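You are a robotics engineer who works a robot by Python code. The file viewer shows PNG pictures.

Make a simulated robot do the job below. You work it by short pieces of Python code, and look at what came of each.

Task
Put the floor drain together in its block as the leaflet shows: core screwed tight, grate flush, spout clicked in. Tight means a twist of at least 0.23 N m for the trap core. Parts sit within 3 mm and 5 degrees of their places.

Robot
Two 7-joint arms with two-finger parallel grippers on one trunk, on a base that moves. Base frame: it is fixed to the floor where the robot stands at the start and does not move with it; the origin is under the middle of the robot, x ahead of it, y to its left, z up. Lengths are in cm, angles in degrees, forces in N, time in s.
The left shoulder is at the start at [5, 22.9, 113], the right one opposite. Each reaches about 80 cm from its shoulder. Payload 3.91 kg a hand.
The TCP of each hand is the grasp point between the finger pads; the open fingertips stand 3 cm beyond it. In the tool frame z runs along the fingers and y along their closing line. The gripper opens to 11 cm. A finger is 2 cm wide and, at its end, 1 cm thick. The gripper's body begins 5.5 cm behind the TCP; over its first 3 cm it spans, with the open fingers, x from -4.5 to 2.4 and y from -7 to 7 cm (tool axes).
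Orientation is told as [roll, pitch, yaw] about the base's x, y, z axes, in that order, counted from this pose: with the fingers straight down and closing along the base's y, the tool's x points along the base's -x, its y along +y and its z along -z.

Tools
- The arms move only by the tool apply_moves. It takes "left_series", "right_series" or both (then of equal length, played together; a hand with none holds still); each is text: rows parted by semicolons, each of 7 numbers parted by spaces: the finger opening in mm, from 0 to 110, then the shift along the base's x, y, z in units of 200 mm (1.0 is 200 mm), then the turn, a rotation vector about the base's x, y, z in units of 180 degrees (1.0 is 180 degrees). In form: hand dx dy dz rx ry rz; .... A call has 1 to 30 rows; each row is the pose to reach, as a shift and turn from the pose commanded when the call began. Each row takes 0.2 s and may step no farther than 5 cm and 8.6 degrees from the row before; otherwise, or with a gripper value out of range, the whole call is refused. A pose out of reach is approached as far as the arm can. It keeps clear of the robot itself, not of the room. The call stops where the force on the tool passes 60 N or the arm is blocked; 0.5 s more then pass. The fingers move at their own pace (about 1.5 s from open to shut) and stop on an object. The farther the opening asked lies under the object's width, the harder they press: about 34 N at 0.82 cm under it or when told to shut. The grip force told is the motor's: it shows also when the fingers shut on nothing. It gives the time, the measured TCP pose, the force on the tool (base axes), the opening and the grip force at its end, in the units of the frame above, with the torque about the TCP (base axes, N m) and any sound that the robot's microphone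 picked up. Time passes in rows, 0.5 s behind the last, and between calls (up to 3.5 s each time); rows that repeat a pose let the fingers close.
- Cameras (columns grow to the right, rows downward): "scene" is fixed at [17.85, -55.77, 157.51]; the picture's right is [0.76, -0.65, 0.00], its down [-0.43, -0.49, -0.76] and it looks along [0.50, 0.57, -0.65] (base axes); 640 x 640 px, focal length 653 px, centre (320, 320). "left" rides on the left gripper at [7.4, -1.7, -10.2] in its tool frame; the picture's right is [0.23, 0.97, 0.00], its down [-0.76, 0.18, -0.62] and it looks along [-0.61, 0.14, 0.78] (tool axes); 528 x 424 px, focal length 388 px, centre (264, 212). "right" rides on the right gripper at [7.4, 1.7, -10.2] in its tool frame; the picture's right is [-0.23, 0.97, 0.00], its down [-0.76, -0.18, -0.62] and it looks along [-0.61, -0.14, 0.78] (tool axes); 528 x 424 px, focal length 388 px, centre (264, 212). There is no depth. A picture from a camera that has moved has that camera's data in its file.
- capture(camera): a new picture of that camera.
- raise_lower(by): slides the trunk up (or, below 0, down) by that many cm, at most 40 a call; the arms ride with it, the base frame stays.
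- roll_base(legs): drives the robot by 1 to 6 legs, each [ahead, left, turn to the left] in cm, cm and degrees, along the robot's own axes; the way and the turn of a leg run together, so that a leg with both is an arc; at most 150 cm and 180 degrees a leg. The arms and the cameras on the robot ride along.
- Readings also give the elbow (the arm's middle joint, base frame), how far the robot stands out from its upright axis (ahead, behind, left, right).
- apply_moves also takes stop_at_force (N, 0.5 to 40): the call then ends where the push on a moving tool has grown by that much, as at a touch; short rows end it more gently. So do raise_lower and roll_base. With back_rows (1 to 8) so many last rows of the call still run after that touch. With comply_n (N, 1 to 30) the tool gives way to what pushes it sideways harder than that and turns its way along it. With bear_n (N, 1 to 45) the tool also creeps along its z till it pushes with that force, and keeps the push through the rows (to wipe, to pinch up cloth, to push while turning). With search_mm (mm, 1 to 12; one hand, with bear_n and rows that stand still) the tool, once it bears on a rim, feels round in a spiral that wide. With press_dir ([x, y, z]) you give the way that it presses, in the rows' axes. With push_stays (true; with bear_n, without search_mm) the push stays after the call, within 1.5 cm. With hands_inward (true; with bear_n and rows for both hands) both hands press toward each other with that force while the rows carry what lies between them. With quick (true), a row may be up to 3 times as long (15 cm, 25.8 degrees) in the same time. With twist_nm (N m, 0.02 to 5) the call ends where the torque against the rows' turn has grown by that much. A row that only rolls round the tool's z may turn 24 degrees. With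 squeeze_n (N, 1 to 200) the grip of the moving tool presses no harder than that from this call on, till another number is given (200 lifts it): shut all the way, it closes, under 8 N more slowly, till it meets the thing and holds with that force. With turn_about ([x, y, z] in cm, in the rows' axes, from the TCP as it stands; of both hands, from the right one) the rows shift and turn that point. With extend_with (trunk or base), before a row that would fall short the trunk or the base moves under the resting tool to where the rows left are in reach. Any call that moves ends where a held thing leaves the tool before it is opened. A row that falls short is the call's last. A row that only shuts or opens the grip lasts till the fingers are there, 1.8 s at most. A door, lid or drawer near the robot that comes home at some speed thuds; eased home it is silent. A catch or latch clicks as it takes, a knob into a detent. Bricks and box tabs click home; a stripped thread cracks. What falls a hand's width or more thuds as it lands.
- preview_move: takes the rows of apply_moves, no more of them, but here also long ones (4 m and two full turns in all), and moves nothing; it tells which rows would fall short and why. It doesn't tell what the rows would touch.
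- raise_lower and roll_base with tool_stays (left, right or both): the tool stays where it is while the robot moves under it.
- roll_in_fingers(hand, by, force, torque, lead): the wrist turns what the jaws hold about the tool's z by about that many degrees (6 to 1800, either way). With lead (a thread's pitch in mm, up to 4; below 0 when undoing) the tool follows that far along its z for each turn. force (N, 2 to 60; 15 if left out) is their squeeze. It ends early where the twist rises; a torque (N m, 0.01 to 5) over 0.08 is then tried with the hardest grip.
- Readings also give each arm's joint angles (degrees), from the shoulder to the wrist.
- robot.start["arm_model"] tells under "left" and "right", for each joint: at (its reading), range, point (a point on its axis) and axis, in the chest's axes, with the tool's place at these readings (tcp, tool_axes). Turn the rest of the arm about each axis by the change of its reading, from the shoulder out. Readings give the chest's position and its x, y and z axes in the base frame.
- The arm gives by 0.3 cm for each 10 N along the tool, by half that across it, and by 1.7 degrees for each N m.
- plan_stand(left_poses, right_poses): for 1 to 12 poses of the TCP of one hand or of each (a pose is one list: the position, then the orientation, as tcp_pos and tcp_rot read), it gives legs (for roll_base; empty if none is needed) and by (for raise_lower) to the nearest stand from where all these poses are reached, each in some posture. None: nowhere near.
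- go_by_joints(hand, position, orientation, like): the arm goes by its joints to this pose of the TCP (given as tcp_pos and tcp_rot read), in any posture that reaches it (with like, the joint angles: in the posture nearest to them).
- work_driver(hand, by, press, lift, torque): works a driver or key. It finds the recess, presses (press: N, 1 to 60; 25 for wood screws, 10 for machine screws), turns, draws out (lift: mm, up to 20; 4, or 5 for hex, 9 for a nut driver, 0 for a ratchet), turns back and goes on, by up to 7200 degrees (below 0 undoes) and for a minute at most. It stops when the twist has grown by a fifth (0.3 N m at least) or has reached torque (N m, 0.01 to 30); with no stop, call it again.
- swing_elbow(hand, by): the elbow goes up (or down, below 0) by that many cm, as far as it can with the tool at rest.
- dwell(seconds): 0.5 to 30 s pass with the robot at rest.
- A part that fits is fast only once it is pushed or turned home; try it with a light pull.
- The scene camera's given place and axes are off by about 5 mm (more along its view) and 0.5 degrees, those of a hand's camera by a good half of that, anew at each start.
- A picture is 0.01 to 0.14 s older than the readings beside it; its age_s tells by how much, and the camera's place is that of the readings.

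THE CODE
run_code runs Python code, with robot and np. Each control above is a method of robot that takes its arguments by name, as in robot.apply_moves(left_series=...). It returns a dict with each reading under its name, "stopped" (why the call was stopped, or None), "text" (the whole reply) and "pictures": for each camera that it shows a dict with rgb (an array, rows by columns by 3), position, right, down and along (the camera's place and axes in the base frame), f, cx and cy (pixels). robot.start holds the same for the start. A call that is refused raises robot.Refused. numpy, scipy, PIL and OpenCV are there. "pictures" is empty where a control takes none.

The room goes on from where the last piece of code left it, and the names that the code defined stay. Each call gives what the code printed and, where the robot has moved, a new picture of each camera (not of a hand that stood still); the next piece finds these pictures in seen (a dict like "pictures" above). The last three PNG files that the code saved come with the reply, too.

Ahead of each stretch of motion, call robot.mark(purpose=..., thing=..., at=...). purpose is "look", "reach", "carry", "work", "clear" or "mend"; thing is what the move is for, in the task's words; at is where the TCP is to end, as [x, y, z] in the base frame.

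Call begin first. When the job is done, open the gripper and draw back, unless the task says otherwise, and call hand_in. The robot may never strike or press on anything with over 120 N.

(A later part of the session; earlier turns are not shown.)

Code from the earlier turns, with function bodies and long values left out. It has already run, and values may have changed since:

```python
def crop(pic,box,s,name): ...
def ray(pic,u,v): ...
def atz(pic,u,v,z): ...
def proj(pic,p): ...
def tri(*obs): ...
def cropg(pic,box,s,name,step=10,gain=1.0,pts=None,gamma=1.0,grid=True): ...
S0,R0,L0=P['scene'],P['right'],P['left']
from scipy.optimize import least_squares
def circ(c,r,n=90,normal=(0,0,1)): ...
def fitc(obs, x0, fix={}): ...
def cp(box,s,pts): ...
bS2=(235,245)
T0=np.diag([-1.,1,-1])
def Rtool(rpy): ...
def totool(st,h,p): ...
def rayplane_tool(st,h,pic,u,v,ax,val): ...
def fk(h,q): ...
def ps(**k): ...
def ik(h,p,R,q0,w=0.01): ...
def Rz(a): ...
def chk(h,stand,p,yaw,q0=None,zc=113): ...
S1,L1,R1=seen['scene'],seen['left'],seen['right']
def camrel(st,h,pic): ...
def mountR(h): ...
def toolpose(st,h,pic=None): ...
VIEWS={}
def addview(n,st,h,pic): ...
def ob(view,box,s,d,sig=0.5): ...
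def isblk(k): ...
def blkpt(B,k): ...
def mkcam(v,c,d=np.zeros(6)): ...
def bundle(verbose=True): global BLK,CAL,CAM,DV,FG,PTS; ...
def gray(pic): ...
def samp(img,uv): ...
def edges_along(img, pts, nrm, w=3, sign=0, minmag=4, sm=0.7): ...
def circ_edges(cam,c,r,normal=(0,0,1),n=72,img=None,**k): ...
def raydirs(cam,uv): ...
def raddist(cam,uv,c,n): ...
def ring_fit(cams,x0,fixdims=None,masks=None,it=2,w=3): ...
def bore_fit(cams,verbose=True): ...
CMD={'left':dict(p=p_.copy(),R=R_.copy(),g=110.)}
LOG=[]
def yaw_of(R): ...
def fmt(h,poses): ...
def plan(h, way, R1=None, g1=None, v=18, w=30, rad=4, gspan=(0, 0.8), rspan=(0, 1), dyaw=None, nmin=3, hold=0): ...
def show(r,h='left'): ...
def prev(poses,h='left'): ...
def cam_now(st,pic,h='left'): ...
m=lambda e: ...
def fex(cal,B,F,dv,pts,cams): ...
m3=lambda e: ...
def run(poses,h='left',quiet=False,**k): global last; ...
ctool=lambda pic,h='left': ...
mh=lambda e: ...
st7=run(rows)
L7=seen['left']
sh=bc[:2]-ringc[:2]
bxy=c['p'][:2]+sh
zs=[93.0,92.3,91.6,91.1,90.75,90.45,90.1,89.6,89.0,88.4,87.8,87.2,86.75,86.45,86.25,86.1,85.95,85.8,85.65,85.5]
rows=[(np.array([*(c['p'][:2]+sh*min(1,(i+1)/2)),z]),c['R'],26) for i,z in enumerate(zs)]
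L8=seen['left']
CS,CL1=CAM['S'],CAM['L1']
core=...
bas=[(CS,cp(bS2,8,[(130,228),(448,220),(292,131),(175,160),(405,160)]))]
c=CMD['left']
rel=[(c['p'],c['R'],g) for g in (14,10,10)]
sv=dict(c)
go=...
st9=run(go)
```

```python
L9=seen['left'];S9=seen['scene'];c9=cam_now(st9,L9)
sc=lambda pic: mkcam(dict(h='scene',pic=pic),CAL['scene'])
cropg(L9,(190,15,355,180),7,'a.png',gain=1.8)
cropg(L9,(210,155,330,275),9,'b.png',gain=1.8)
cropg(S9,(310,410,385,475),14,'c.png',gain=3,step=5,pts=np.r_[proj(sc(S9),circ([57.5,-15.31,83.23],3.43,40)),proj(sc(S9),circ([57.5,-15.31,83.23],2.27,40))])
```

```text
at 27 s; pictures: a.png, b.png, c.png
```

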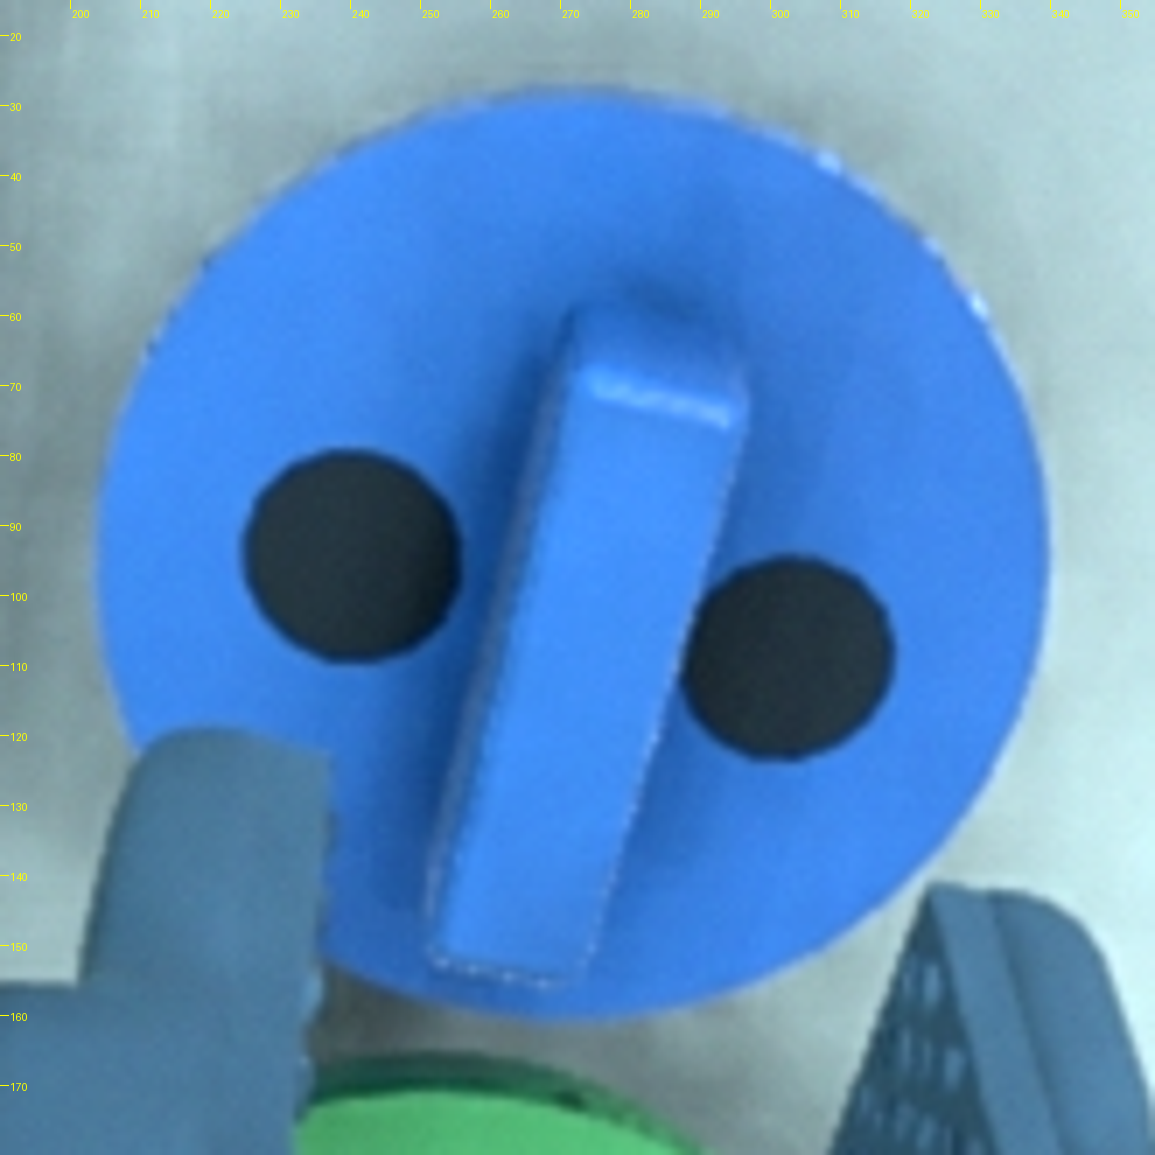

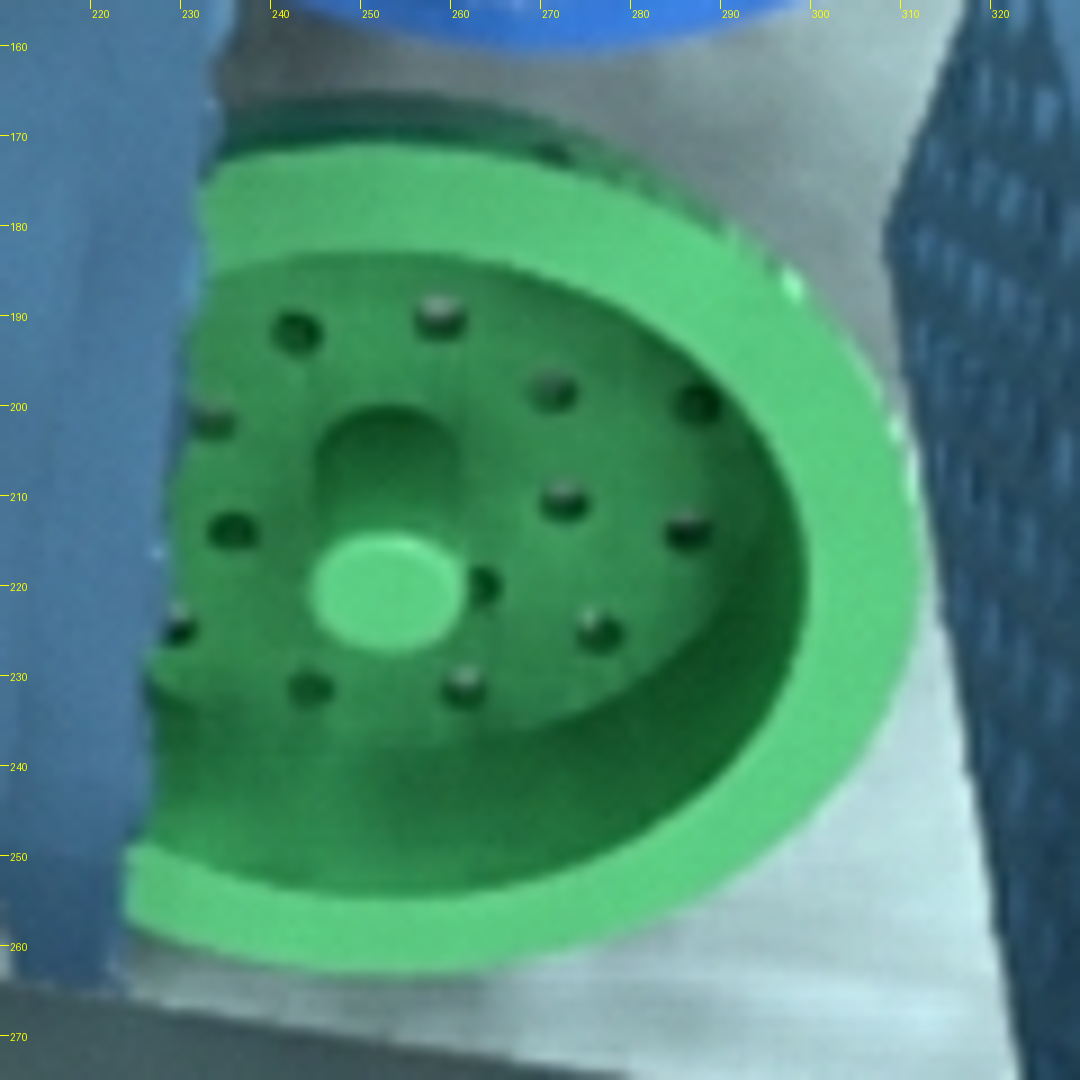

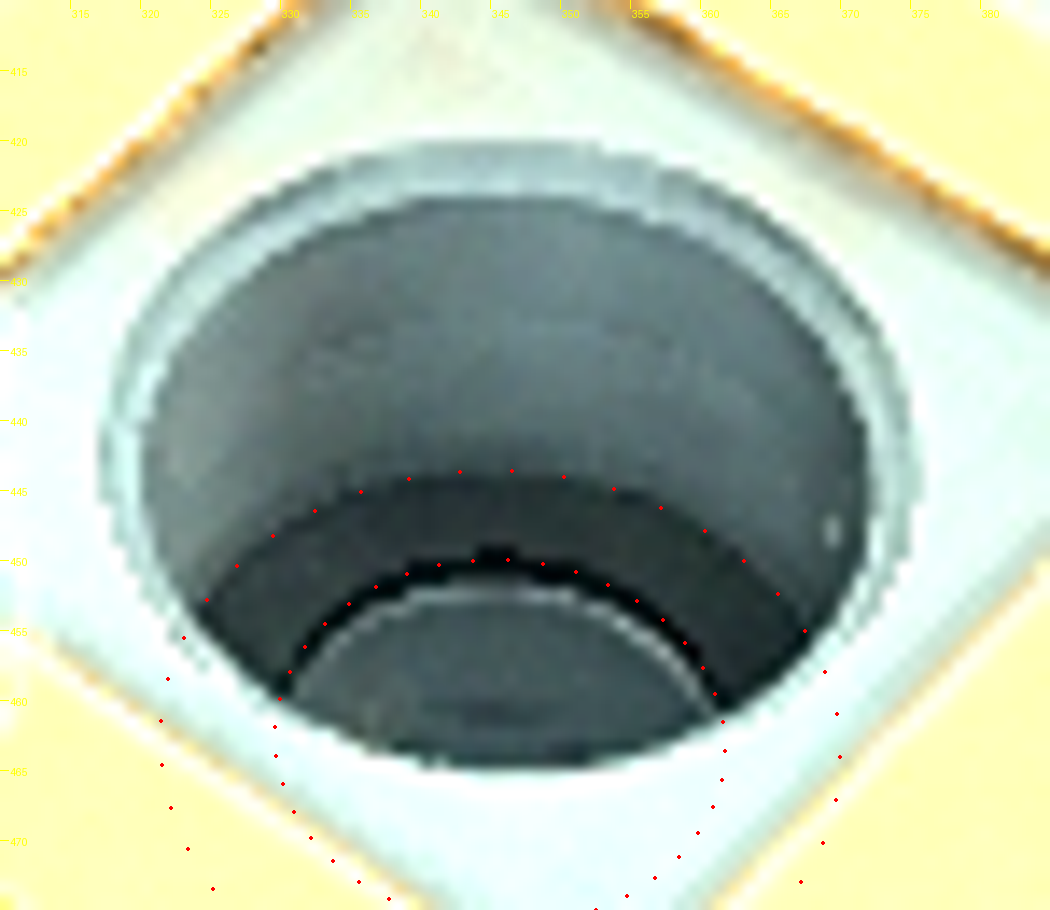

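```python
addview('L7',st7,'left',L7);addview('L9',st9,'left',L9)
ob('L7',(60,0),5,dict(i2=(371,877),o2=(71,972)));ob('L7',(290,0),5,dict(i4=(786,367)))
ob('L9',(190,15),7,dict(spot=(787,658)),0.5);ob('L9',(210,155),9,dict(post=(387,593)));ob('S',(245,255),13,dict(post=(343,239)))
bundle()
c9=CAM['L9'];CS=CAM['S'];CL1=CAM['L1']
sa=cp((190,15),7,[(352,556),(787,658)])
zf=PTS['spot'][2]
a,b=atz(c9,*sa[0],zf),atz(c9,*sa[1],zf);print('spots',a,b,(a+b)/2,np.degrees(np.arctan2(*(a-b)[1::-1])))
blue=lambda pic: pic['rgb'][...,2].astype(float)-pic['rgb'][...,0]
e,_=circ_edges(c9,[*((a+b)/2)],3.43,n=90,img=blue(L9),sign=-1,w=5,minmag=8);e=e[~((e[:,0]<240)&(e[:,1]>116))]
print('flange',fitc([(c9,e)],[79.6,20,zf,3.43],{2:zf}),fitc([(c9,e[e[:,1]>90])],[79.6,20,zf,3.43],{2:zf}))
for z in (84.4,84.6,84.8):
    q=[atz(c9,u,v,z) for u,v in cp((190,15),7,[(565,365),(748,405),(585,992),(425,960)])];print(z,np.mean(q,0),np.linalg.norm(q[0]-q[1]),np.linalg.norm(q[1]-q[2]))
rim=[(CS,cp(bS2,8,[(130,228),(448,220),(292,131),(175,160),(405,160)])),(c9,cp((210,155),9,[(922,590),(380,976),(700,893),(860,745),(200,940),(890,430)]))]
print('basket rim',fitc(rim,[77.7,28,83,3.9]))
rin=[(CS,cp((245,255),13,[(140,240),(547,235),(345,117),(340,350)])),(c9,cp((210,155),9,[(808,580),(380,900),(380,250),(650,330),(680,820)]))]
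print('basket inner',fitc(rin,[77.7,28,83,3.]))
print('post r',fitc([(c9,cp((210,155),9,[(310,590),(466,595),(387,533),(387,653)]))],[77.7,28,82.5,.5],{2:PTS['post'][2]}))
print('tool',VIEWS['L9']['p']+DV['L9'][:3],{k:v.round(2) for k,v in DV.items()})
```

```text
rms 0.46
scene [-0.2   0.09 -1.23  0.4   0.1   0.27]
left [-0.47 -0.1  -0.24 -0.19 -0.03  0.2 ]
right [ 0.02  0.25 -0.54 -0.05 -0.02  0.35]
sd left [0.03 0.07 0.09 0.13 0.11 0.1 ]
block [ 57.53 -15.31   8.57  88.24   7.51   5.08  79.81] [0.06 0.05 0.12 0.14 0.02 0.02 0.18] finger [0.97 5.58 3.05]
g1 [67.67 11.8  80.69]
g2 [73.5  19.87 80.7 ]
g4 [59.52 17.56 80.73]
post [78.43 28.72 82.15]
ra [72.1  10.71 80.9 ]
rb [72.16  6.32 80.92]
rbe [81.05  6.35 80.93]
ring [70.84  5.32 80.92]
sp [62.42  6.7  84.68]
spot [78.12 20.02 83.18]
big []
finger res [-0.1 -0.1 -0.1 -0.5 -0.   0.4 -0.2  0.4  0.1  0.2  0.1  0.1 -0.  -0.4 -0.2  0. ]
spots [81.33  20.137 83.177] [78.119 20.016 83.177] [79.724 20.077 83.177] 2.1547154337795904
flange (array([79.72, 20.08, 83.18,  3.41]), np.float64(0.016)) (array([79.72, 20.11, 83.18,  3.39]), np.float64(0.006))
84.4 [79.674 20.224 84.4  ] 1.195917870358677 4.418653108087237
84.6 [79.704 20.136 84.6  ] 1.1821684594366535 4.367852063290827
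84.8 [79.734 20.048 84.8  ] 1.168419048514644 4.317051018494409
basket rim (array([78.44, 28.8 , 82.19,  3.92]), np.float64(0.06))
basket inner (array([78.41, 28.64, 82.33,  3.06]), np.float64(0.039))
post r (array([78.42, 28.73, 82.15,  0.58]), np.float64(0.002))
tool [79.714 19.984 91.457] {'L0': array([ 0.02,  0.03,  0.01,  0.02, -0.01,  0.01]), 'R0': array([ 0.01, -0.01,  0.  ,  0.  , -0.  ,  0.  ]), 'L1': array([ 0.05, -0.01,  0.01, -0.  , -0.  , -0.01]), 'L2': array([-0.03,  0.01, -0.02, -0.01,  0.  ,  0.02]), 'L7': array([-0.03, -0.01,  0.01, -0.01, -0.01,  0.02]), 'L9': array([-0.01, -0.01, -0.01, -0.  ,  0.  , -0.  ])}
at 27 s; pictures: none, as the robot has not moved
```

```python
rows=plan('left',[[79.61,20.15,89.5],[79.61,20.15,86.33]],Rtool([0,0,92.3]),24,v=3.3,rad=1)
st10=run(rows,stop_at_force=4)
```

```text
t 30.6 stopped: None {'tcp_pos': [79.69, 20.11, 86.35], 'tcp_rot': [0.0, -0.2, 92.2], 'wrist_force': [-0.3, 0.1, -0.5], 'ft_torque': [0.0, -0.01, 0.0], 'gripper_width': 2.37, 'finger_force': 0.1, 'joint angles': [83.4, 51.9, -94.6, 48.4, -86.6, 80.0, -61.5]}
  > left joints allow a turn about the tool's z of: [110.0, -230.0]
  cmd [79.61 20.15 86.33] [ 0.   0.  92.3]
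at 31 s; pictures: scene, left
```

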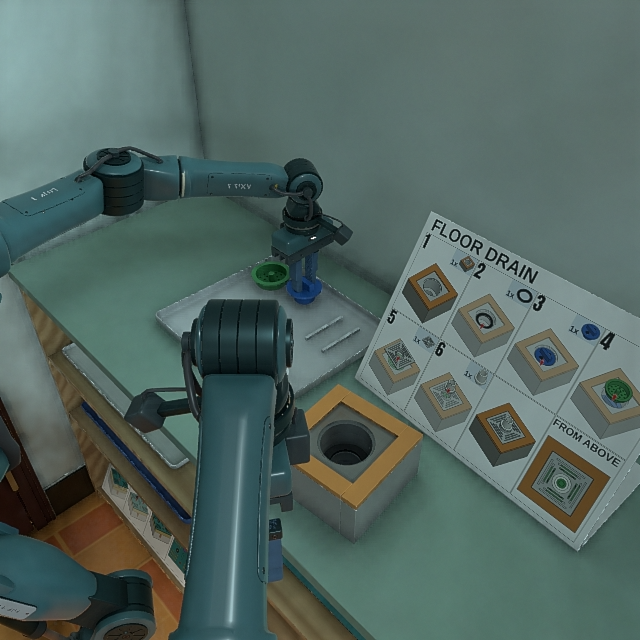

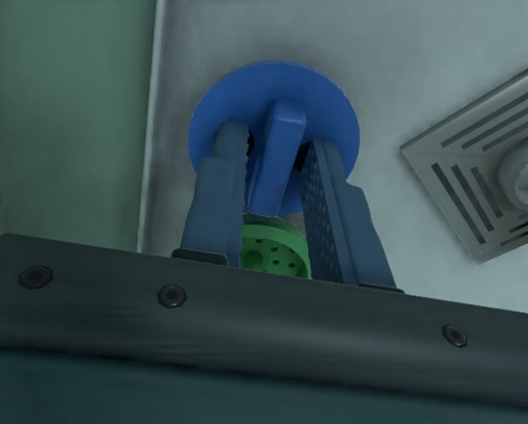

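```python
L10=seen['left']
def core_in_hand(L,z=-3.2,r0=3.4):
    ct=ctool(L);e,_=circ_edges(ct,[0,0,z],r0,n=120,img=blue(L),sign=-1,w=5,minmag=8);e=e[e[:,1]<165]
    def res(p): return np.minimum(raddist(ct,e,np.array([p[0],p[1],p[2]]),np.array([0,0,1.])),raddist(ct,e,np.array([p[0],p[1],p[2]-0.3]),np.array([0,0,1.])))-3.39
    s=least_squares(res,[0,0,z],loss='soft_l1',f_scale=0.02);return s.x,np.median(np.abs(s.fun)),len(e)
print(core_in_hand(L10))
c=CMD['left']
st11=run([(c['p'],c['R'],0)])
```

```text
(array([-0.015, -0.022, -3.251]), np.float64(0.012742332752662788), 64)
t 31.2 stopped: None {'tcp_pos': [79.69, 20.11, 86.36], 'tcp_rot': [0.0, -0.2, 92.2], 'wrist_force': [-0.3, -0.3, 1.2], 'ft_torque': [-0.02, 0.0, -0.01], 'gripper_width': 1.08, 'finger_force': 34.4, 'joint angles': [83.4, 51.9, -94.6, 48.4, -86.6, 80.0, -61.5]}
  > left joints allow a turn about the tool's z of: [110.0, -230.0]
  cmd [79.61 20.15 86.33] [ 0.   0.  92.3]
at 31 s; pictures: scene, left
```

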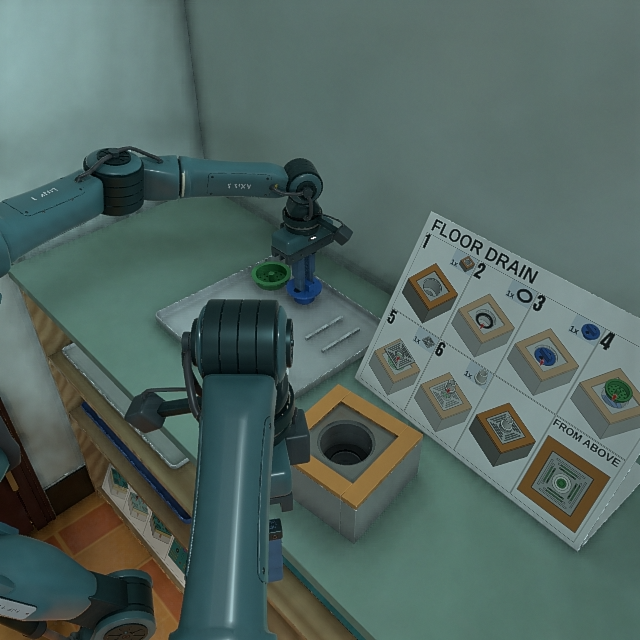

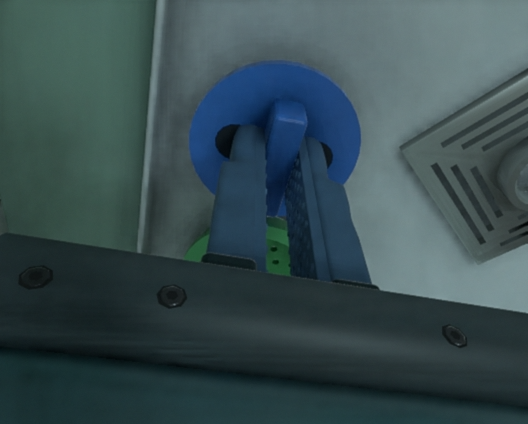

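```python
L11=seen['left'];print(core_in_hand(L11))
BX=np.array([57.40,-15.19])
rows=plan('left',[[79.61,20.15,98],[*BX,98.5],[*BX,93.8]],Rtool([0,0,255]),0,v=16,w=42.5,rad=5,rspan=(0.1,1.0),dyaw=255-92.3)
prev(rows)
robot.mark(purpose='carry',thing='trap core',at=[57.5,-15.3,88.5])
st12=run(rows)
```

```text
(array([-0.006,  0.022, -3.242]), np.float64(0.010791349140716555), 66)
29 rows; every row is in reach
t 37.4 stopped: None {'tcp_pos': [57.4, -15.28, 93.66], 'tcp_rot': [0.0, -0.2, -105.1], 'wrist_force': [0.2, 0.2, -0.7], 'ft_torque': [0.0, -0.01, 0.02], 'gripper_width': 1.08, 'finger_force': 33.7, 'joint angles': [95.3, 20.4, -99.2, 76.6, -83.3, 84.0, 160.2]}
  > left joints allow a turn about the tool's z of: [330.0, -10.0]
  cmd [ 57.4  -15.19  93.8 ] [   0.    0. -105.]
at 37 s; pictures: scene, left
```

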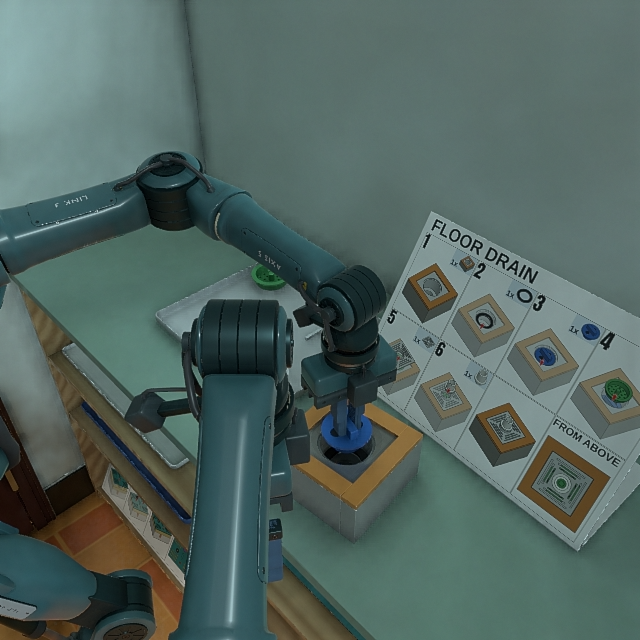

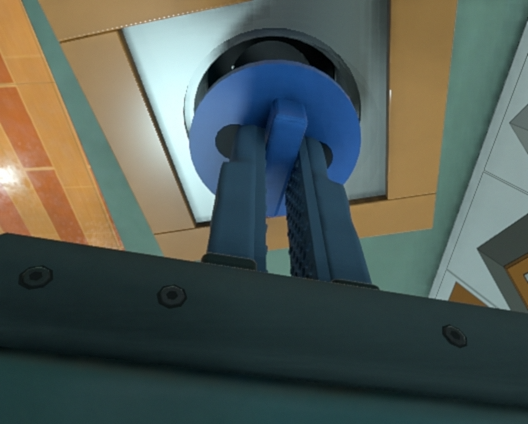

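```python
L12=seen['left'];c12=cam_now(st12,L12);p12,R12=toolpose(st12,'left',L12)
ch=core_in_hand(L12);print(ch)
e1,_=circ_edges(c12,[57.53,-15.31,87.43],3.575,n=120,sign=1,w=4,minmag=5);e1=e1[(e1[:,1]<88)]
bc=fitc([(c12,e1)],[57.5,-15.3,87.43,3.575],{2:87.43});print(bc,fitc([(c12,e1)],[57.5,-15.3,87.43,3.575],{3:3.575}))
cc=p12+R12@T0@ch[0];print('tool',p12,'core',cc)
pp=[proj(c12,blkpt(BLK,k)) for k in ('i4','i2','i3','o2','o3')];print(np.array(pp))
cropg(L12,(100,0,280,270),5,'a.png',gain=1.6,pts=np.r_[pp,e1])
cropg(L12,(270,0,450,270),5,'b.png',gain=1.6,pts=np.r_[pp,e1])
```

```text
(array([ 0.002,  0.031, -3.224]), np.float64(0.01709466691968764), 65)
(array([ 57.41, -15.32,  87.43,   3.56]), np.float64(0.005)) (array([ 57.41, -15.34,  87.37,   3.58]), np.float64(0.005))
tool [ 57.462 -15.26   93.753] core [ 57.487 -15.276  90.529]
[[120.302  28.242]
 [389.733 198.908]
 [198.018 226.79 ]
 [434.847 227.485]
 [170.135 263.298]]
at 37 s; pictures: a.png, b.png
```

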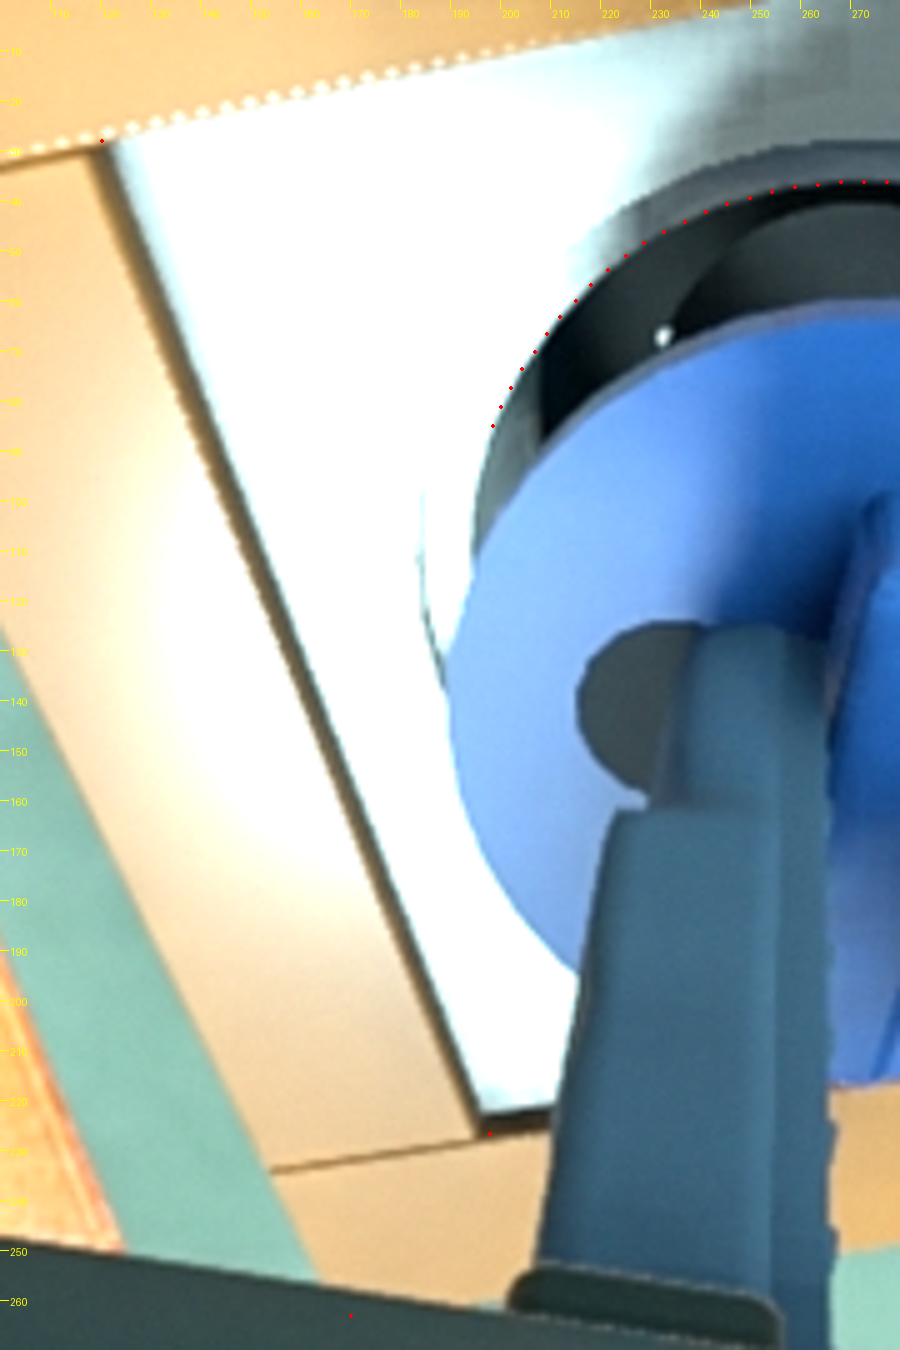

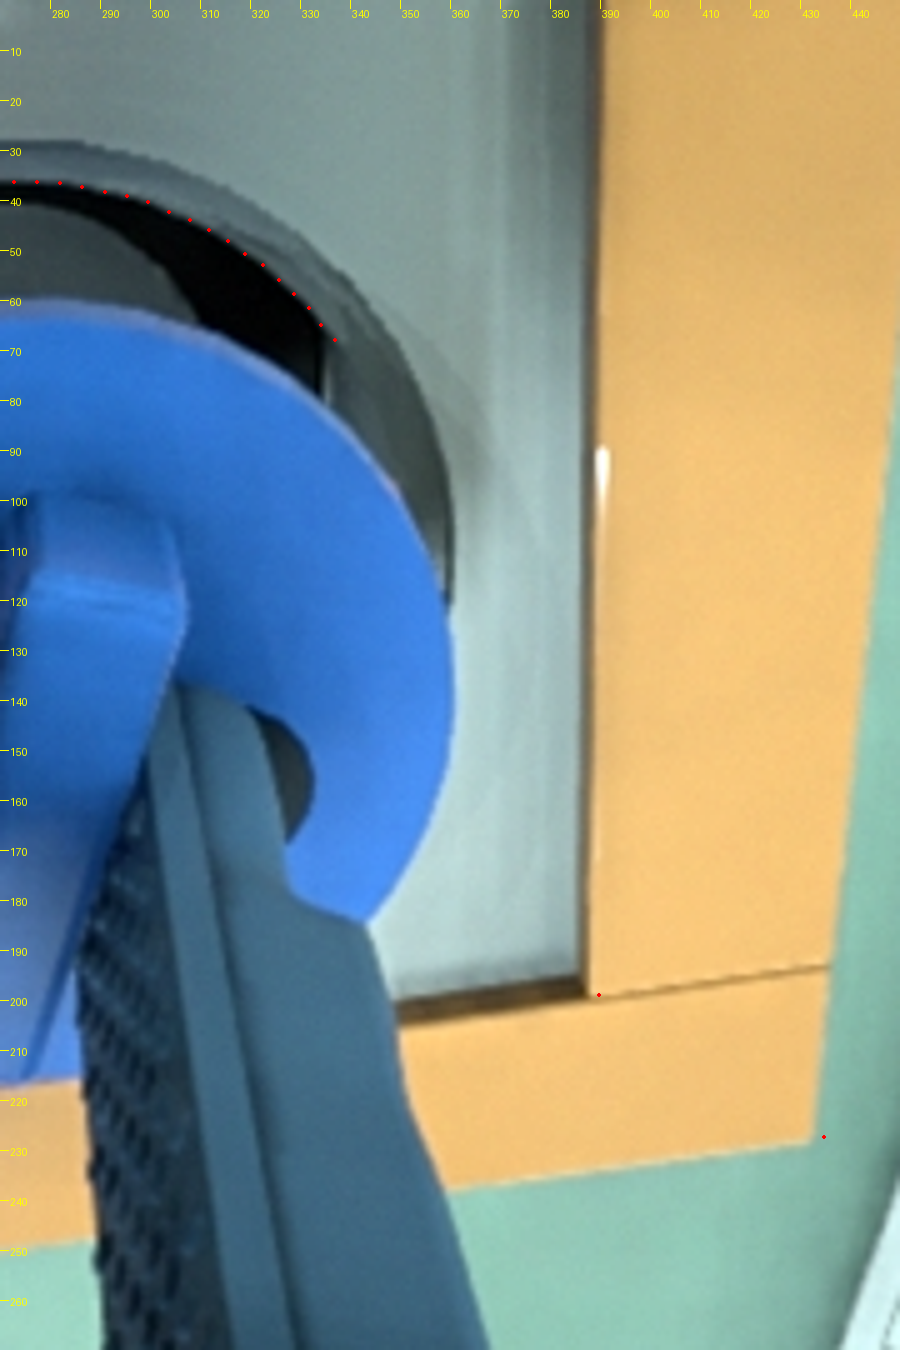

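```python
c=CMD['left'];BX=np.array([57.34,-15.25])
zs=[93.3,92.6,91.9,91.4,91.0,90.6,90.2,89.8,89.5,89.2,88.9,88.6,88.3,88.05,87.8,87.55,87.3,87.05,86.8,86.55]
rows=[(np.array([*BX,z]),c['R'],0) for i,z in enumerate(zs)]
st13=run(rows,stop_at_force=3)
```

```text
t 41.8 stopped: stopped in row 19 (left hand): the force on the tool changed by as much as was asked; the commanded pose now lies on the row's line, as far along as the tool got {'tcp_pos': [57.4, -15.36, 87.45], 'tcp_rot': [0.0, -0.1, -105.2], 'wrist_force': [0.7, 0.5, -0.1], 'ft_torque': [-0.01, -0.02, 0.02], 'gripper_width': 1.08, 'finger_force': 34.4, 'joint angles': [89.4, 19.4, -101.8, 75.1, -87.4, 78.1, 160.1]}
  > left joints allow a turn about the tool's z of: [330.0, -10.0]
  > stopped in row 19 (left hand): the force on the tool changed by as much as was asked; the commanded pose now lies on the row's line, as far along as the tool got
  cmd [ 57.34 -15.25  87.45] [   0.    0. -105.]
at 42 s; pictures: scene, left
```

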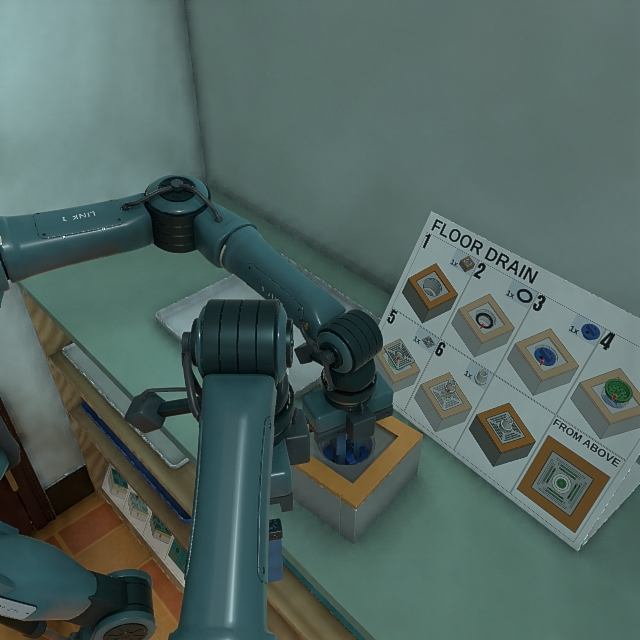

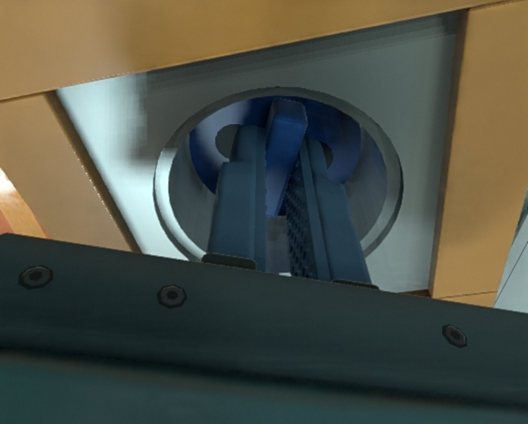

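```python
def turn(steps,g=0,dz=0,h='left',**k):
    # steps: list of degrees per row about base z (negative = clockwise from above)
    global last
    c=CMD[h];a=np.cumsum(steps);y0=yaw_of(c['R'])[2]
    j0=last[h+'_joint angles'][6]
    s='; '.join('%.1f 0 0 %.5f 0 0 %.6f'%(g,dz*x/a[-1]/20,x/180) for x in a)
    r=robot.apply_moves(**{h+'_series':s},**k);last=r
    if r['stopped'] is None: c['R']=Rz(a[-1])@c['R']
    else: c['R']=Rtool([0,0,r[h+'_tcp_rot'][2]+0.15])
    c['p']=np.array([c['p'][0],c['p'][1],r[h+'_tcp_pos'][2]]) if ('bear_n' in k or r['stopped']) else c['p']+[0,0,dz]
    c['g']=g;LOG.append((r,h,dict(c)));show(r,h);print('  turned',round(r[h+'_joint angles'][6]-j0,1),'cmd',c['p'].round(2),yaw_of(c['R']).round(1))
    return r
robot.mark(purpose='work',thing='trap core',at=[57.4,-15.3,87.0])
steps=[-4,-8]+[-12]*25+[-8,-4];print(sum(steps),len(steps))
st14=turn(steps,bear_n=5,twist_nm=0.15)
```

```text
-324 29
t 48.0 stopped: None {'tcp_pos': [57.42, -15.33, 87.06], 'tcp_rot': [-0.1, -0.2, -68.8], 'wrist_force': [-1.1, -1.1, 3.3], 'ft_torque': [0.02, 0.03, 0.05], 'gripper_width': 1.08, 'finger_force': 33.8, 'joint angles': [86.6, 19.7, -98.0, 74.8, -90.7, 80.1, -163.5]}
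  > left joints allow a turn about the tool's z of: [0.0, -330.0]
  turned -323.6 cmd [ 57.34 -15.25  87.06] [  0.   0. -69.]
at 48 s; pictures: scene, left
```

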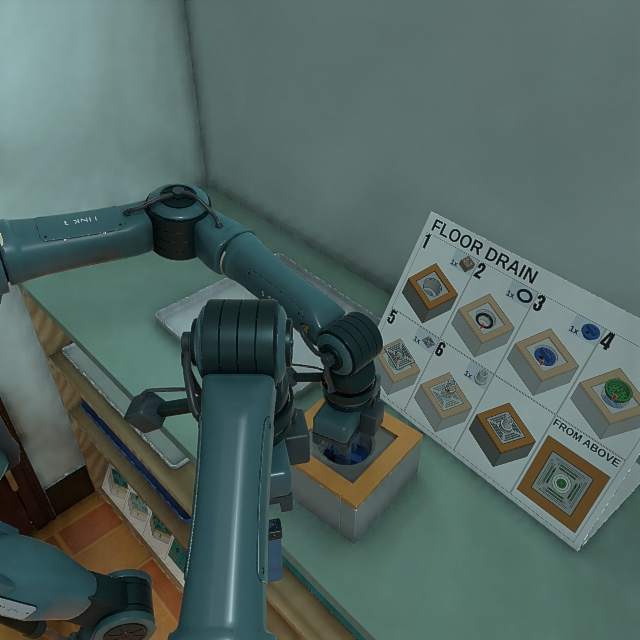

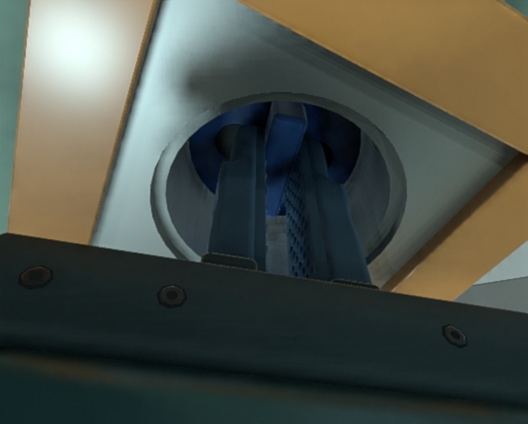

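```python
L13=LOG[-2][0]['pictures'].get('left');L14=seen['left'];print(L13 is None)
def bore_in_hand(L,z0,name=None):
    ct=ctool(L)
    x=np.array([0,0,z0,3.97])
    for k in range(2):
        e,_=circ_edges(ct,x[:3],x[3],n=160,w=4,minmag=3)
        e=e[~((e[:,0]>195)&(e[:,0]<380)&(e[:,1]>165))&(e[:,1]<240)]
        x=fitc([(ct,e)],x,{3:3.97})[0]
        s=least_squares(lambda p:raddist(ct,e,p,np.array([0,0,1.]))-3.97,x[:3],loss='soft_l1',f_scale=0.02);x[:3]=s.x
    if name: cropg(L,(120,60,440,280),4,name,gain=1.8,pts=np.r_[e,proj(ct,circ(x[:3],3.97,30))])
    return x
print(bore_in_hand(L14,0.6,'a.png'))
def blk_in_hand(L,pts,yaw):
    ct=ctool(L)
    def res(p):
        B=BLK.copy();B[0],B[1],B[3],B[2]=p
        return np.concatenate([proj(ct,blkpt(B,k))-uv for k,uv in pts.items()])
    s=least_squares(res,[0,0,1,BLK[2]-yaw]);return s.x,np.abs(s.fun).max()
cropg(L14,(150,70,410,250),5,'b.png',gain=3.0)
```

```text
True
[-0.072  0.005  0.831  3.97 ]
at 48 s; pictures: a.png, b.png
```

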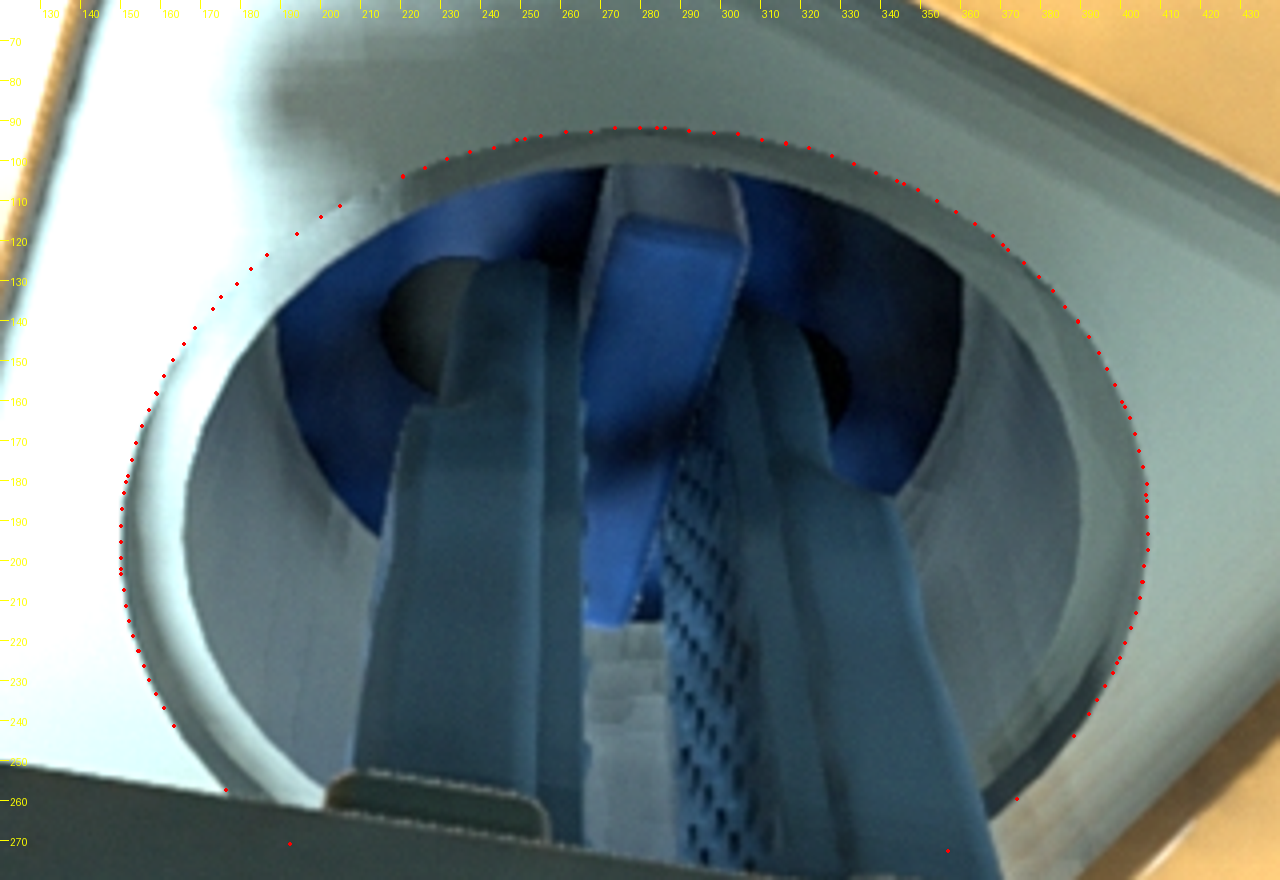

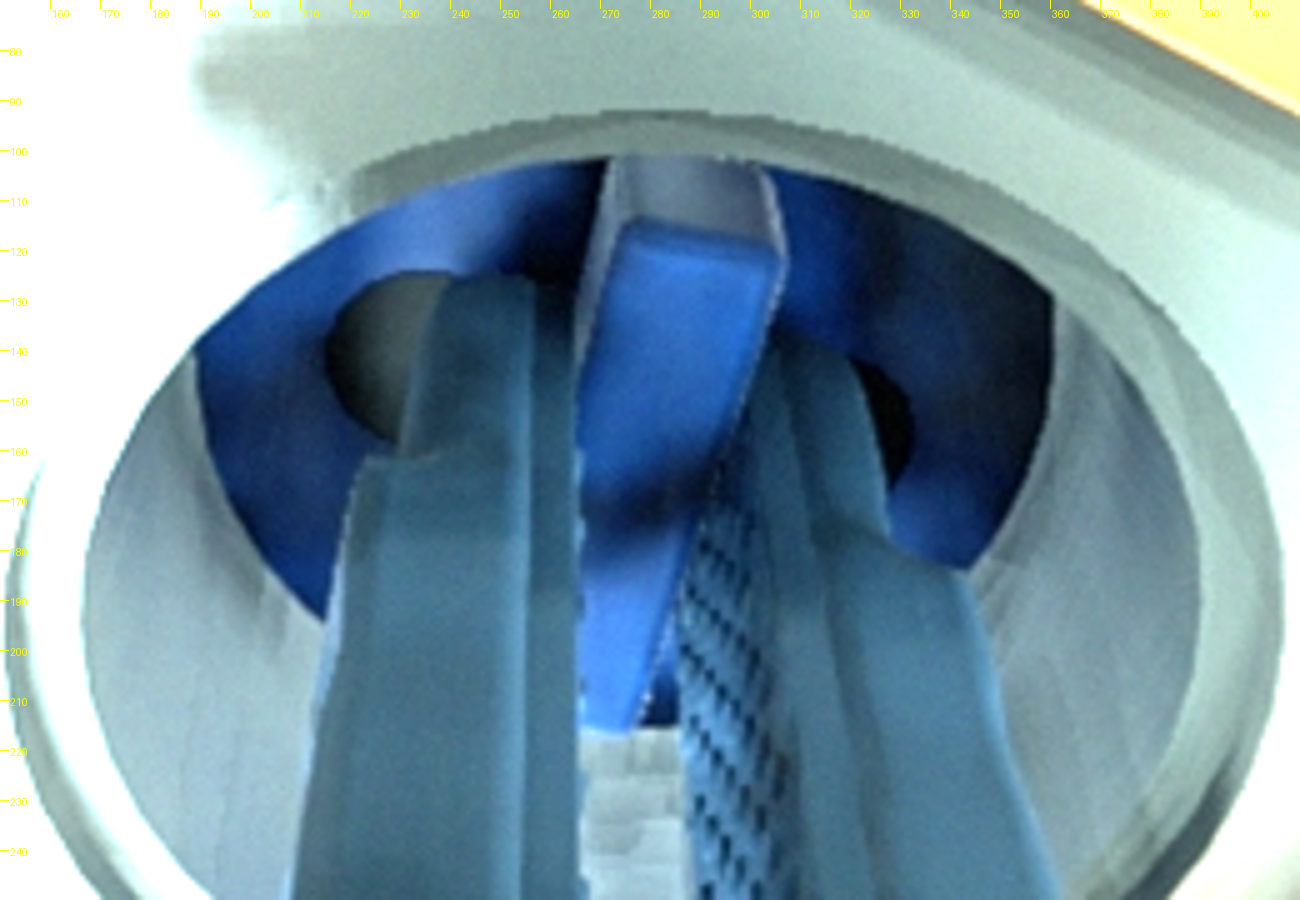

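```python
def regrip(dz_end=0.0,sq=None):
    global last
    c=CMD['left']
    seq=[(21,0,0),(21,0.6,0),(21,1.5,0),(21,2.0,6)]+[(21,2.0,a) for a in (22,44,67,90,113,136,158,174)]+[(21,1.6,180),(21,0.8,180),(21,0.25+dz_end,180),(21,dz_end,180),(21,dz_end,180),(0,dz_end,180)]
    s='; '.join('%.1f 0 0 %.5f 0 0 %.6f'%(g,z/20,a/180) for g,z,a in seq)
    k={} if sq is None else dict(squeeze_n=sq)
    r=robot.apply_moves(left_series=s,**k);last=r
    c['R']=Rz(180)@c['R'];c['p']=c['p']+[0,0,dz_end];c['g']=0;show(r);return r
st15=regrip(0.05,sq=20)
```

```text
t 52.9 stopped: None {'tcp_pos': [57.46, -15.32, 87.0], 'tcp_rot': [-0.1, 0.0, 111.1], 'wrist_force': [-0.8, -0.6, 2.3], 'ft_torque': [0.0, 0.01, -0.01], 'gripper_width': 1.13, 'finger_force': 16.6, 'joint angles': [86.5, 19.7, -97.9, 74.9, -90.9, 80.4, 16.5]}
  > left joints allow a turn about the tool's z of: [180.0, -150.0]
at 53 s; pictures: scene, left
```

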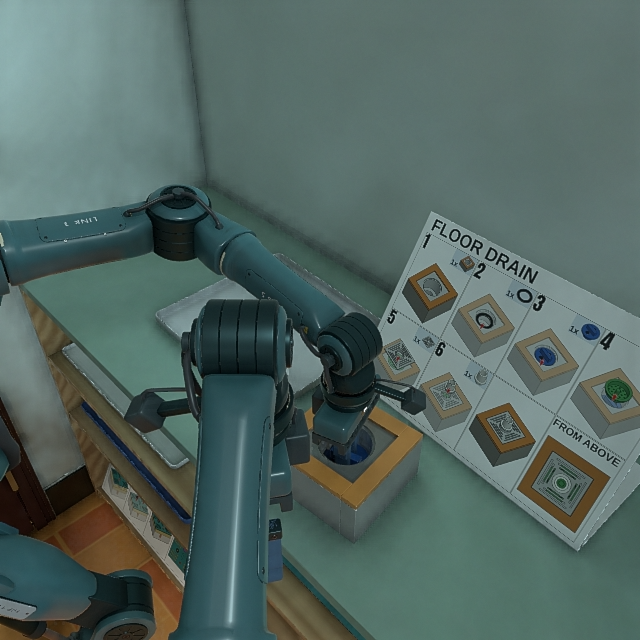

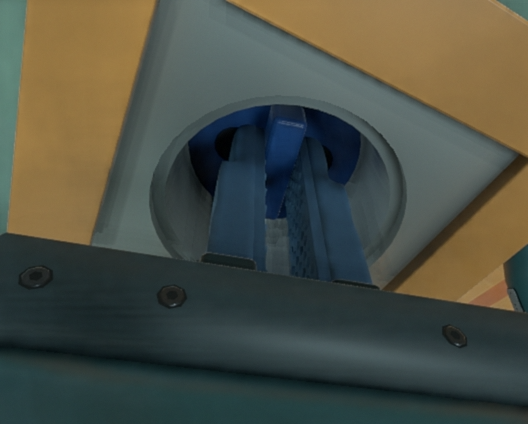

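```python
L15=seen['left'];print(bore_in_hand(L15,0.8))
steps=[-3,-5]+[-6.3]*27+[-3];print(sum(steps),len(steps))
st16=turn(steps,bear_n=4,twist_nm=0.13)
```

```text
[-0.01   0.003  0.916  3.97 ]
-181.1 30
t 54.3 stopped: stopped in row 5 (left hand): the torque grew by the amount asked; the commanded pose is now the measured one {'tcp_pos': [57.45, -15.32, 86.98], 'tcp_rot': [0.0, -0.1, 95.2], 'wrist_force': [0.8, -0.5, -0.4], 'ft_torque': [0.0, -0.02, -0.18], 'gripper_width': 1.12, 'finger_force': 20.0, 'joint angles': [86.4, 19.8, -97.7, 75.0, -91.0, 80.5, 0.5]}
  > left joints allow a turn about the tool's z of: [170.0, -170.0]
  > stopped in row 5 (left hand): the torque grew by the amount asked; the commanded pose is now the measured one
  turned -16.0 cmd [ 57.34 -15.25  86.98] [ 0.   0.  95.4]
at 54 s; pictures: scene, left
```

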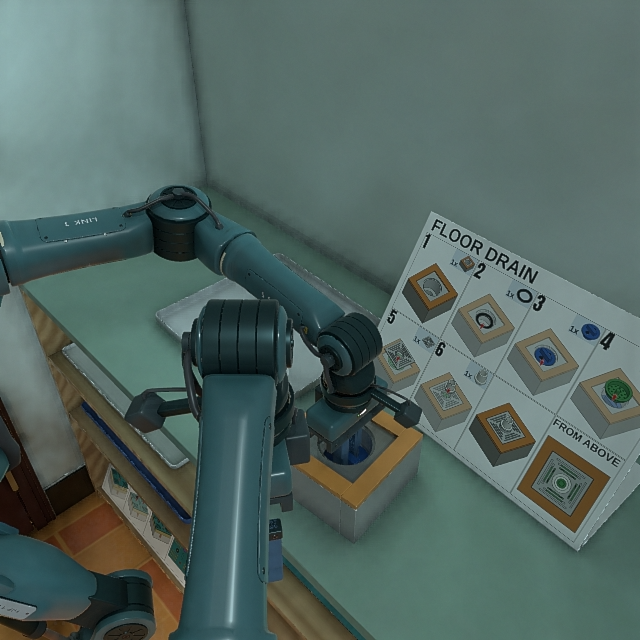

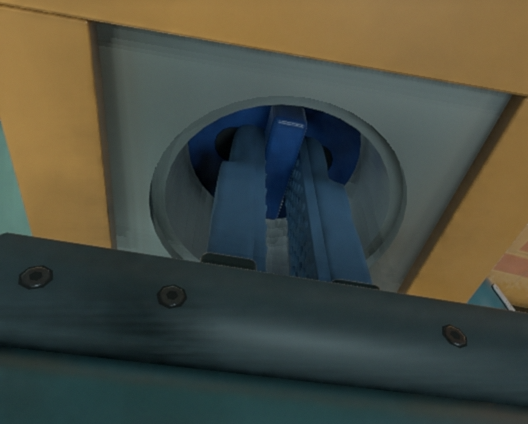

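```python
L16=seen['left'];S16=seen['scene']
b8=bore_in_hand(L8,1.9);b16=bore_in_hand(L16,0.9);print('ring placed',b8,'now',b16)
print('ring top below recess floor',b8[2]+2.838-0.167)
for L,nm in ((L14,'14'),(L15,'15'),(L16,'16')):
    ct=ctool(L);e,_=circ_edges(ct,[0,0,-3.22],3.39,n=200,img=blue(L),sign=-1,w=4,minmag=4)
    e=e[((e[:,0]<215)&(e[:,1]>148)&(e[:,1]<190))|((e[:,0]>345)&(e[:,1]>140)&(e[:,1]<182))|((e[:,0]>268)&(e[:,0]<284)&(e[:,1]>205))]
    print(nm,len(e),fitc([(ct,e)],[0,0,-3.2,3.39],{3:3.39}))
cropg(L12,(235,50,315,80),14,'a.png',gain=1.6,step=5,pts=np.r_[proj(ctool(L12),circ([0,0.03,-3.23],3.39,120)),proj(ctool(L12),circ([0,0.03,-3.63],3.39,120))])
cropg(L16,(150,70,410,250),5,'b.png',gain=3.0)
cropg(S16,(280,370,440,550),6,'c.png',gain=1.5,pts=[proj(sc(S16),blkpt(BLK,k)) for k in ('o1','o2','o3','i2','i3','b3')])
```

```text
ring placed [-0.117 -0.016  1.879  3.97 ] now [-0.01   0.002  0.935  3.97 ]
ring top below recess floor 4.550327862448607
14 13 (array([-0.19,  0.03, -3.05,  3.39]), np.float64(0.033))
15 24 (array([ 0.04,  0.  , -3.16,  3.39]), np.float64(0.009))
16 30 (array([ 0.05,  0.02, -3.18,  3.39]), np.float64(0.01))
at 54 s; pictures: a.png, b.png, c.png
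```

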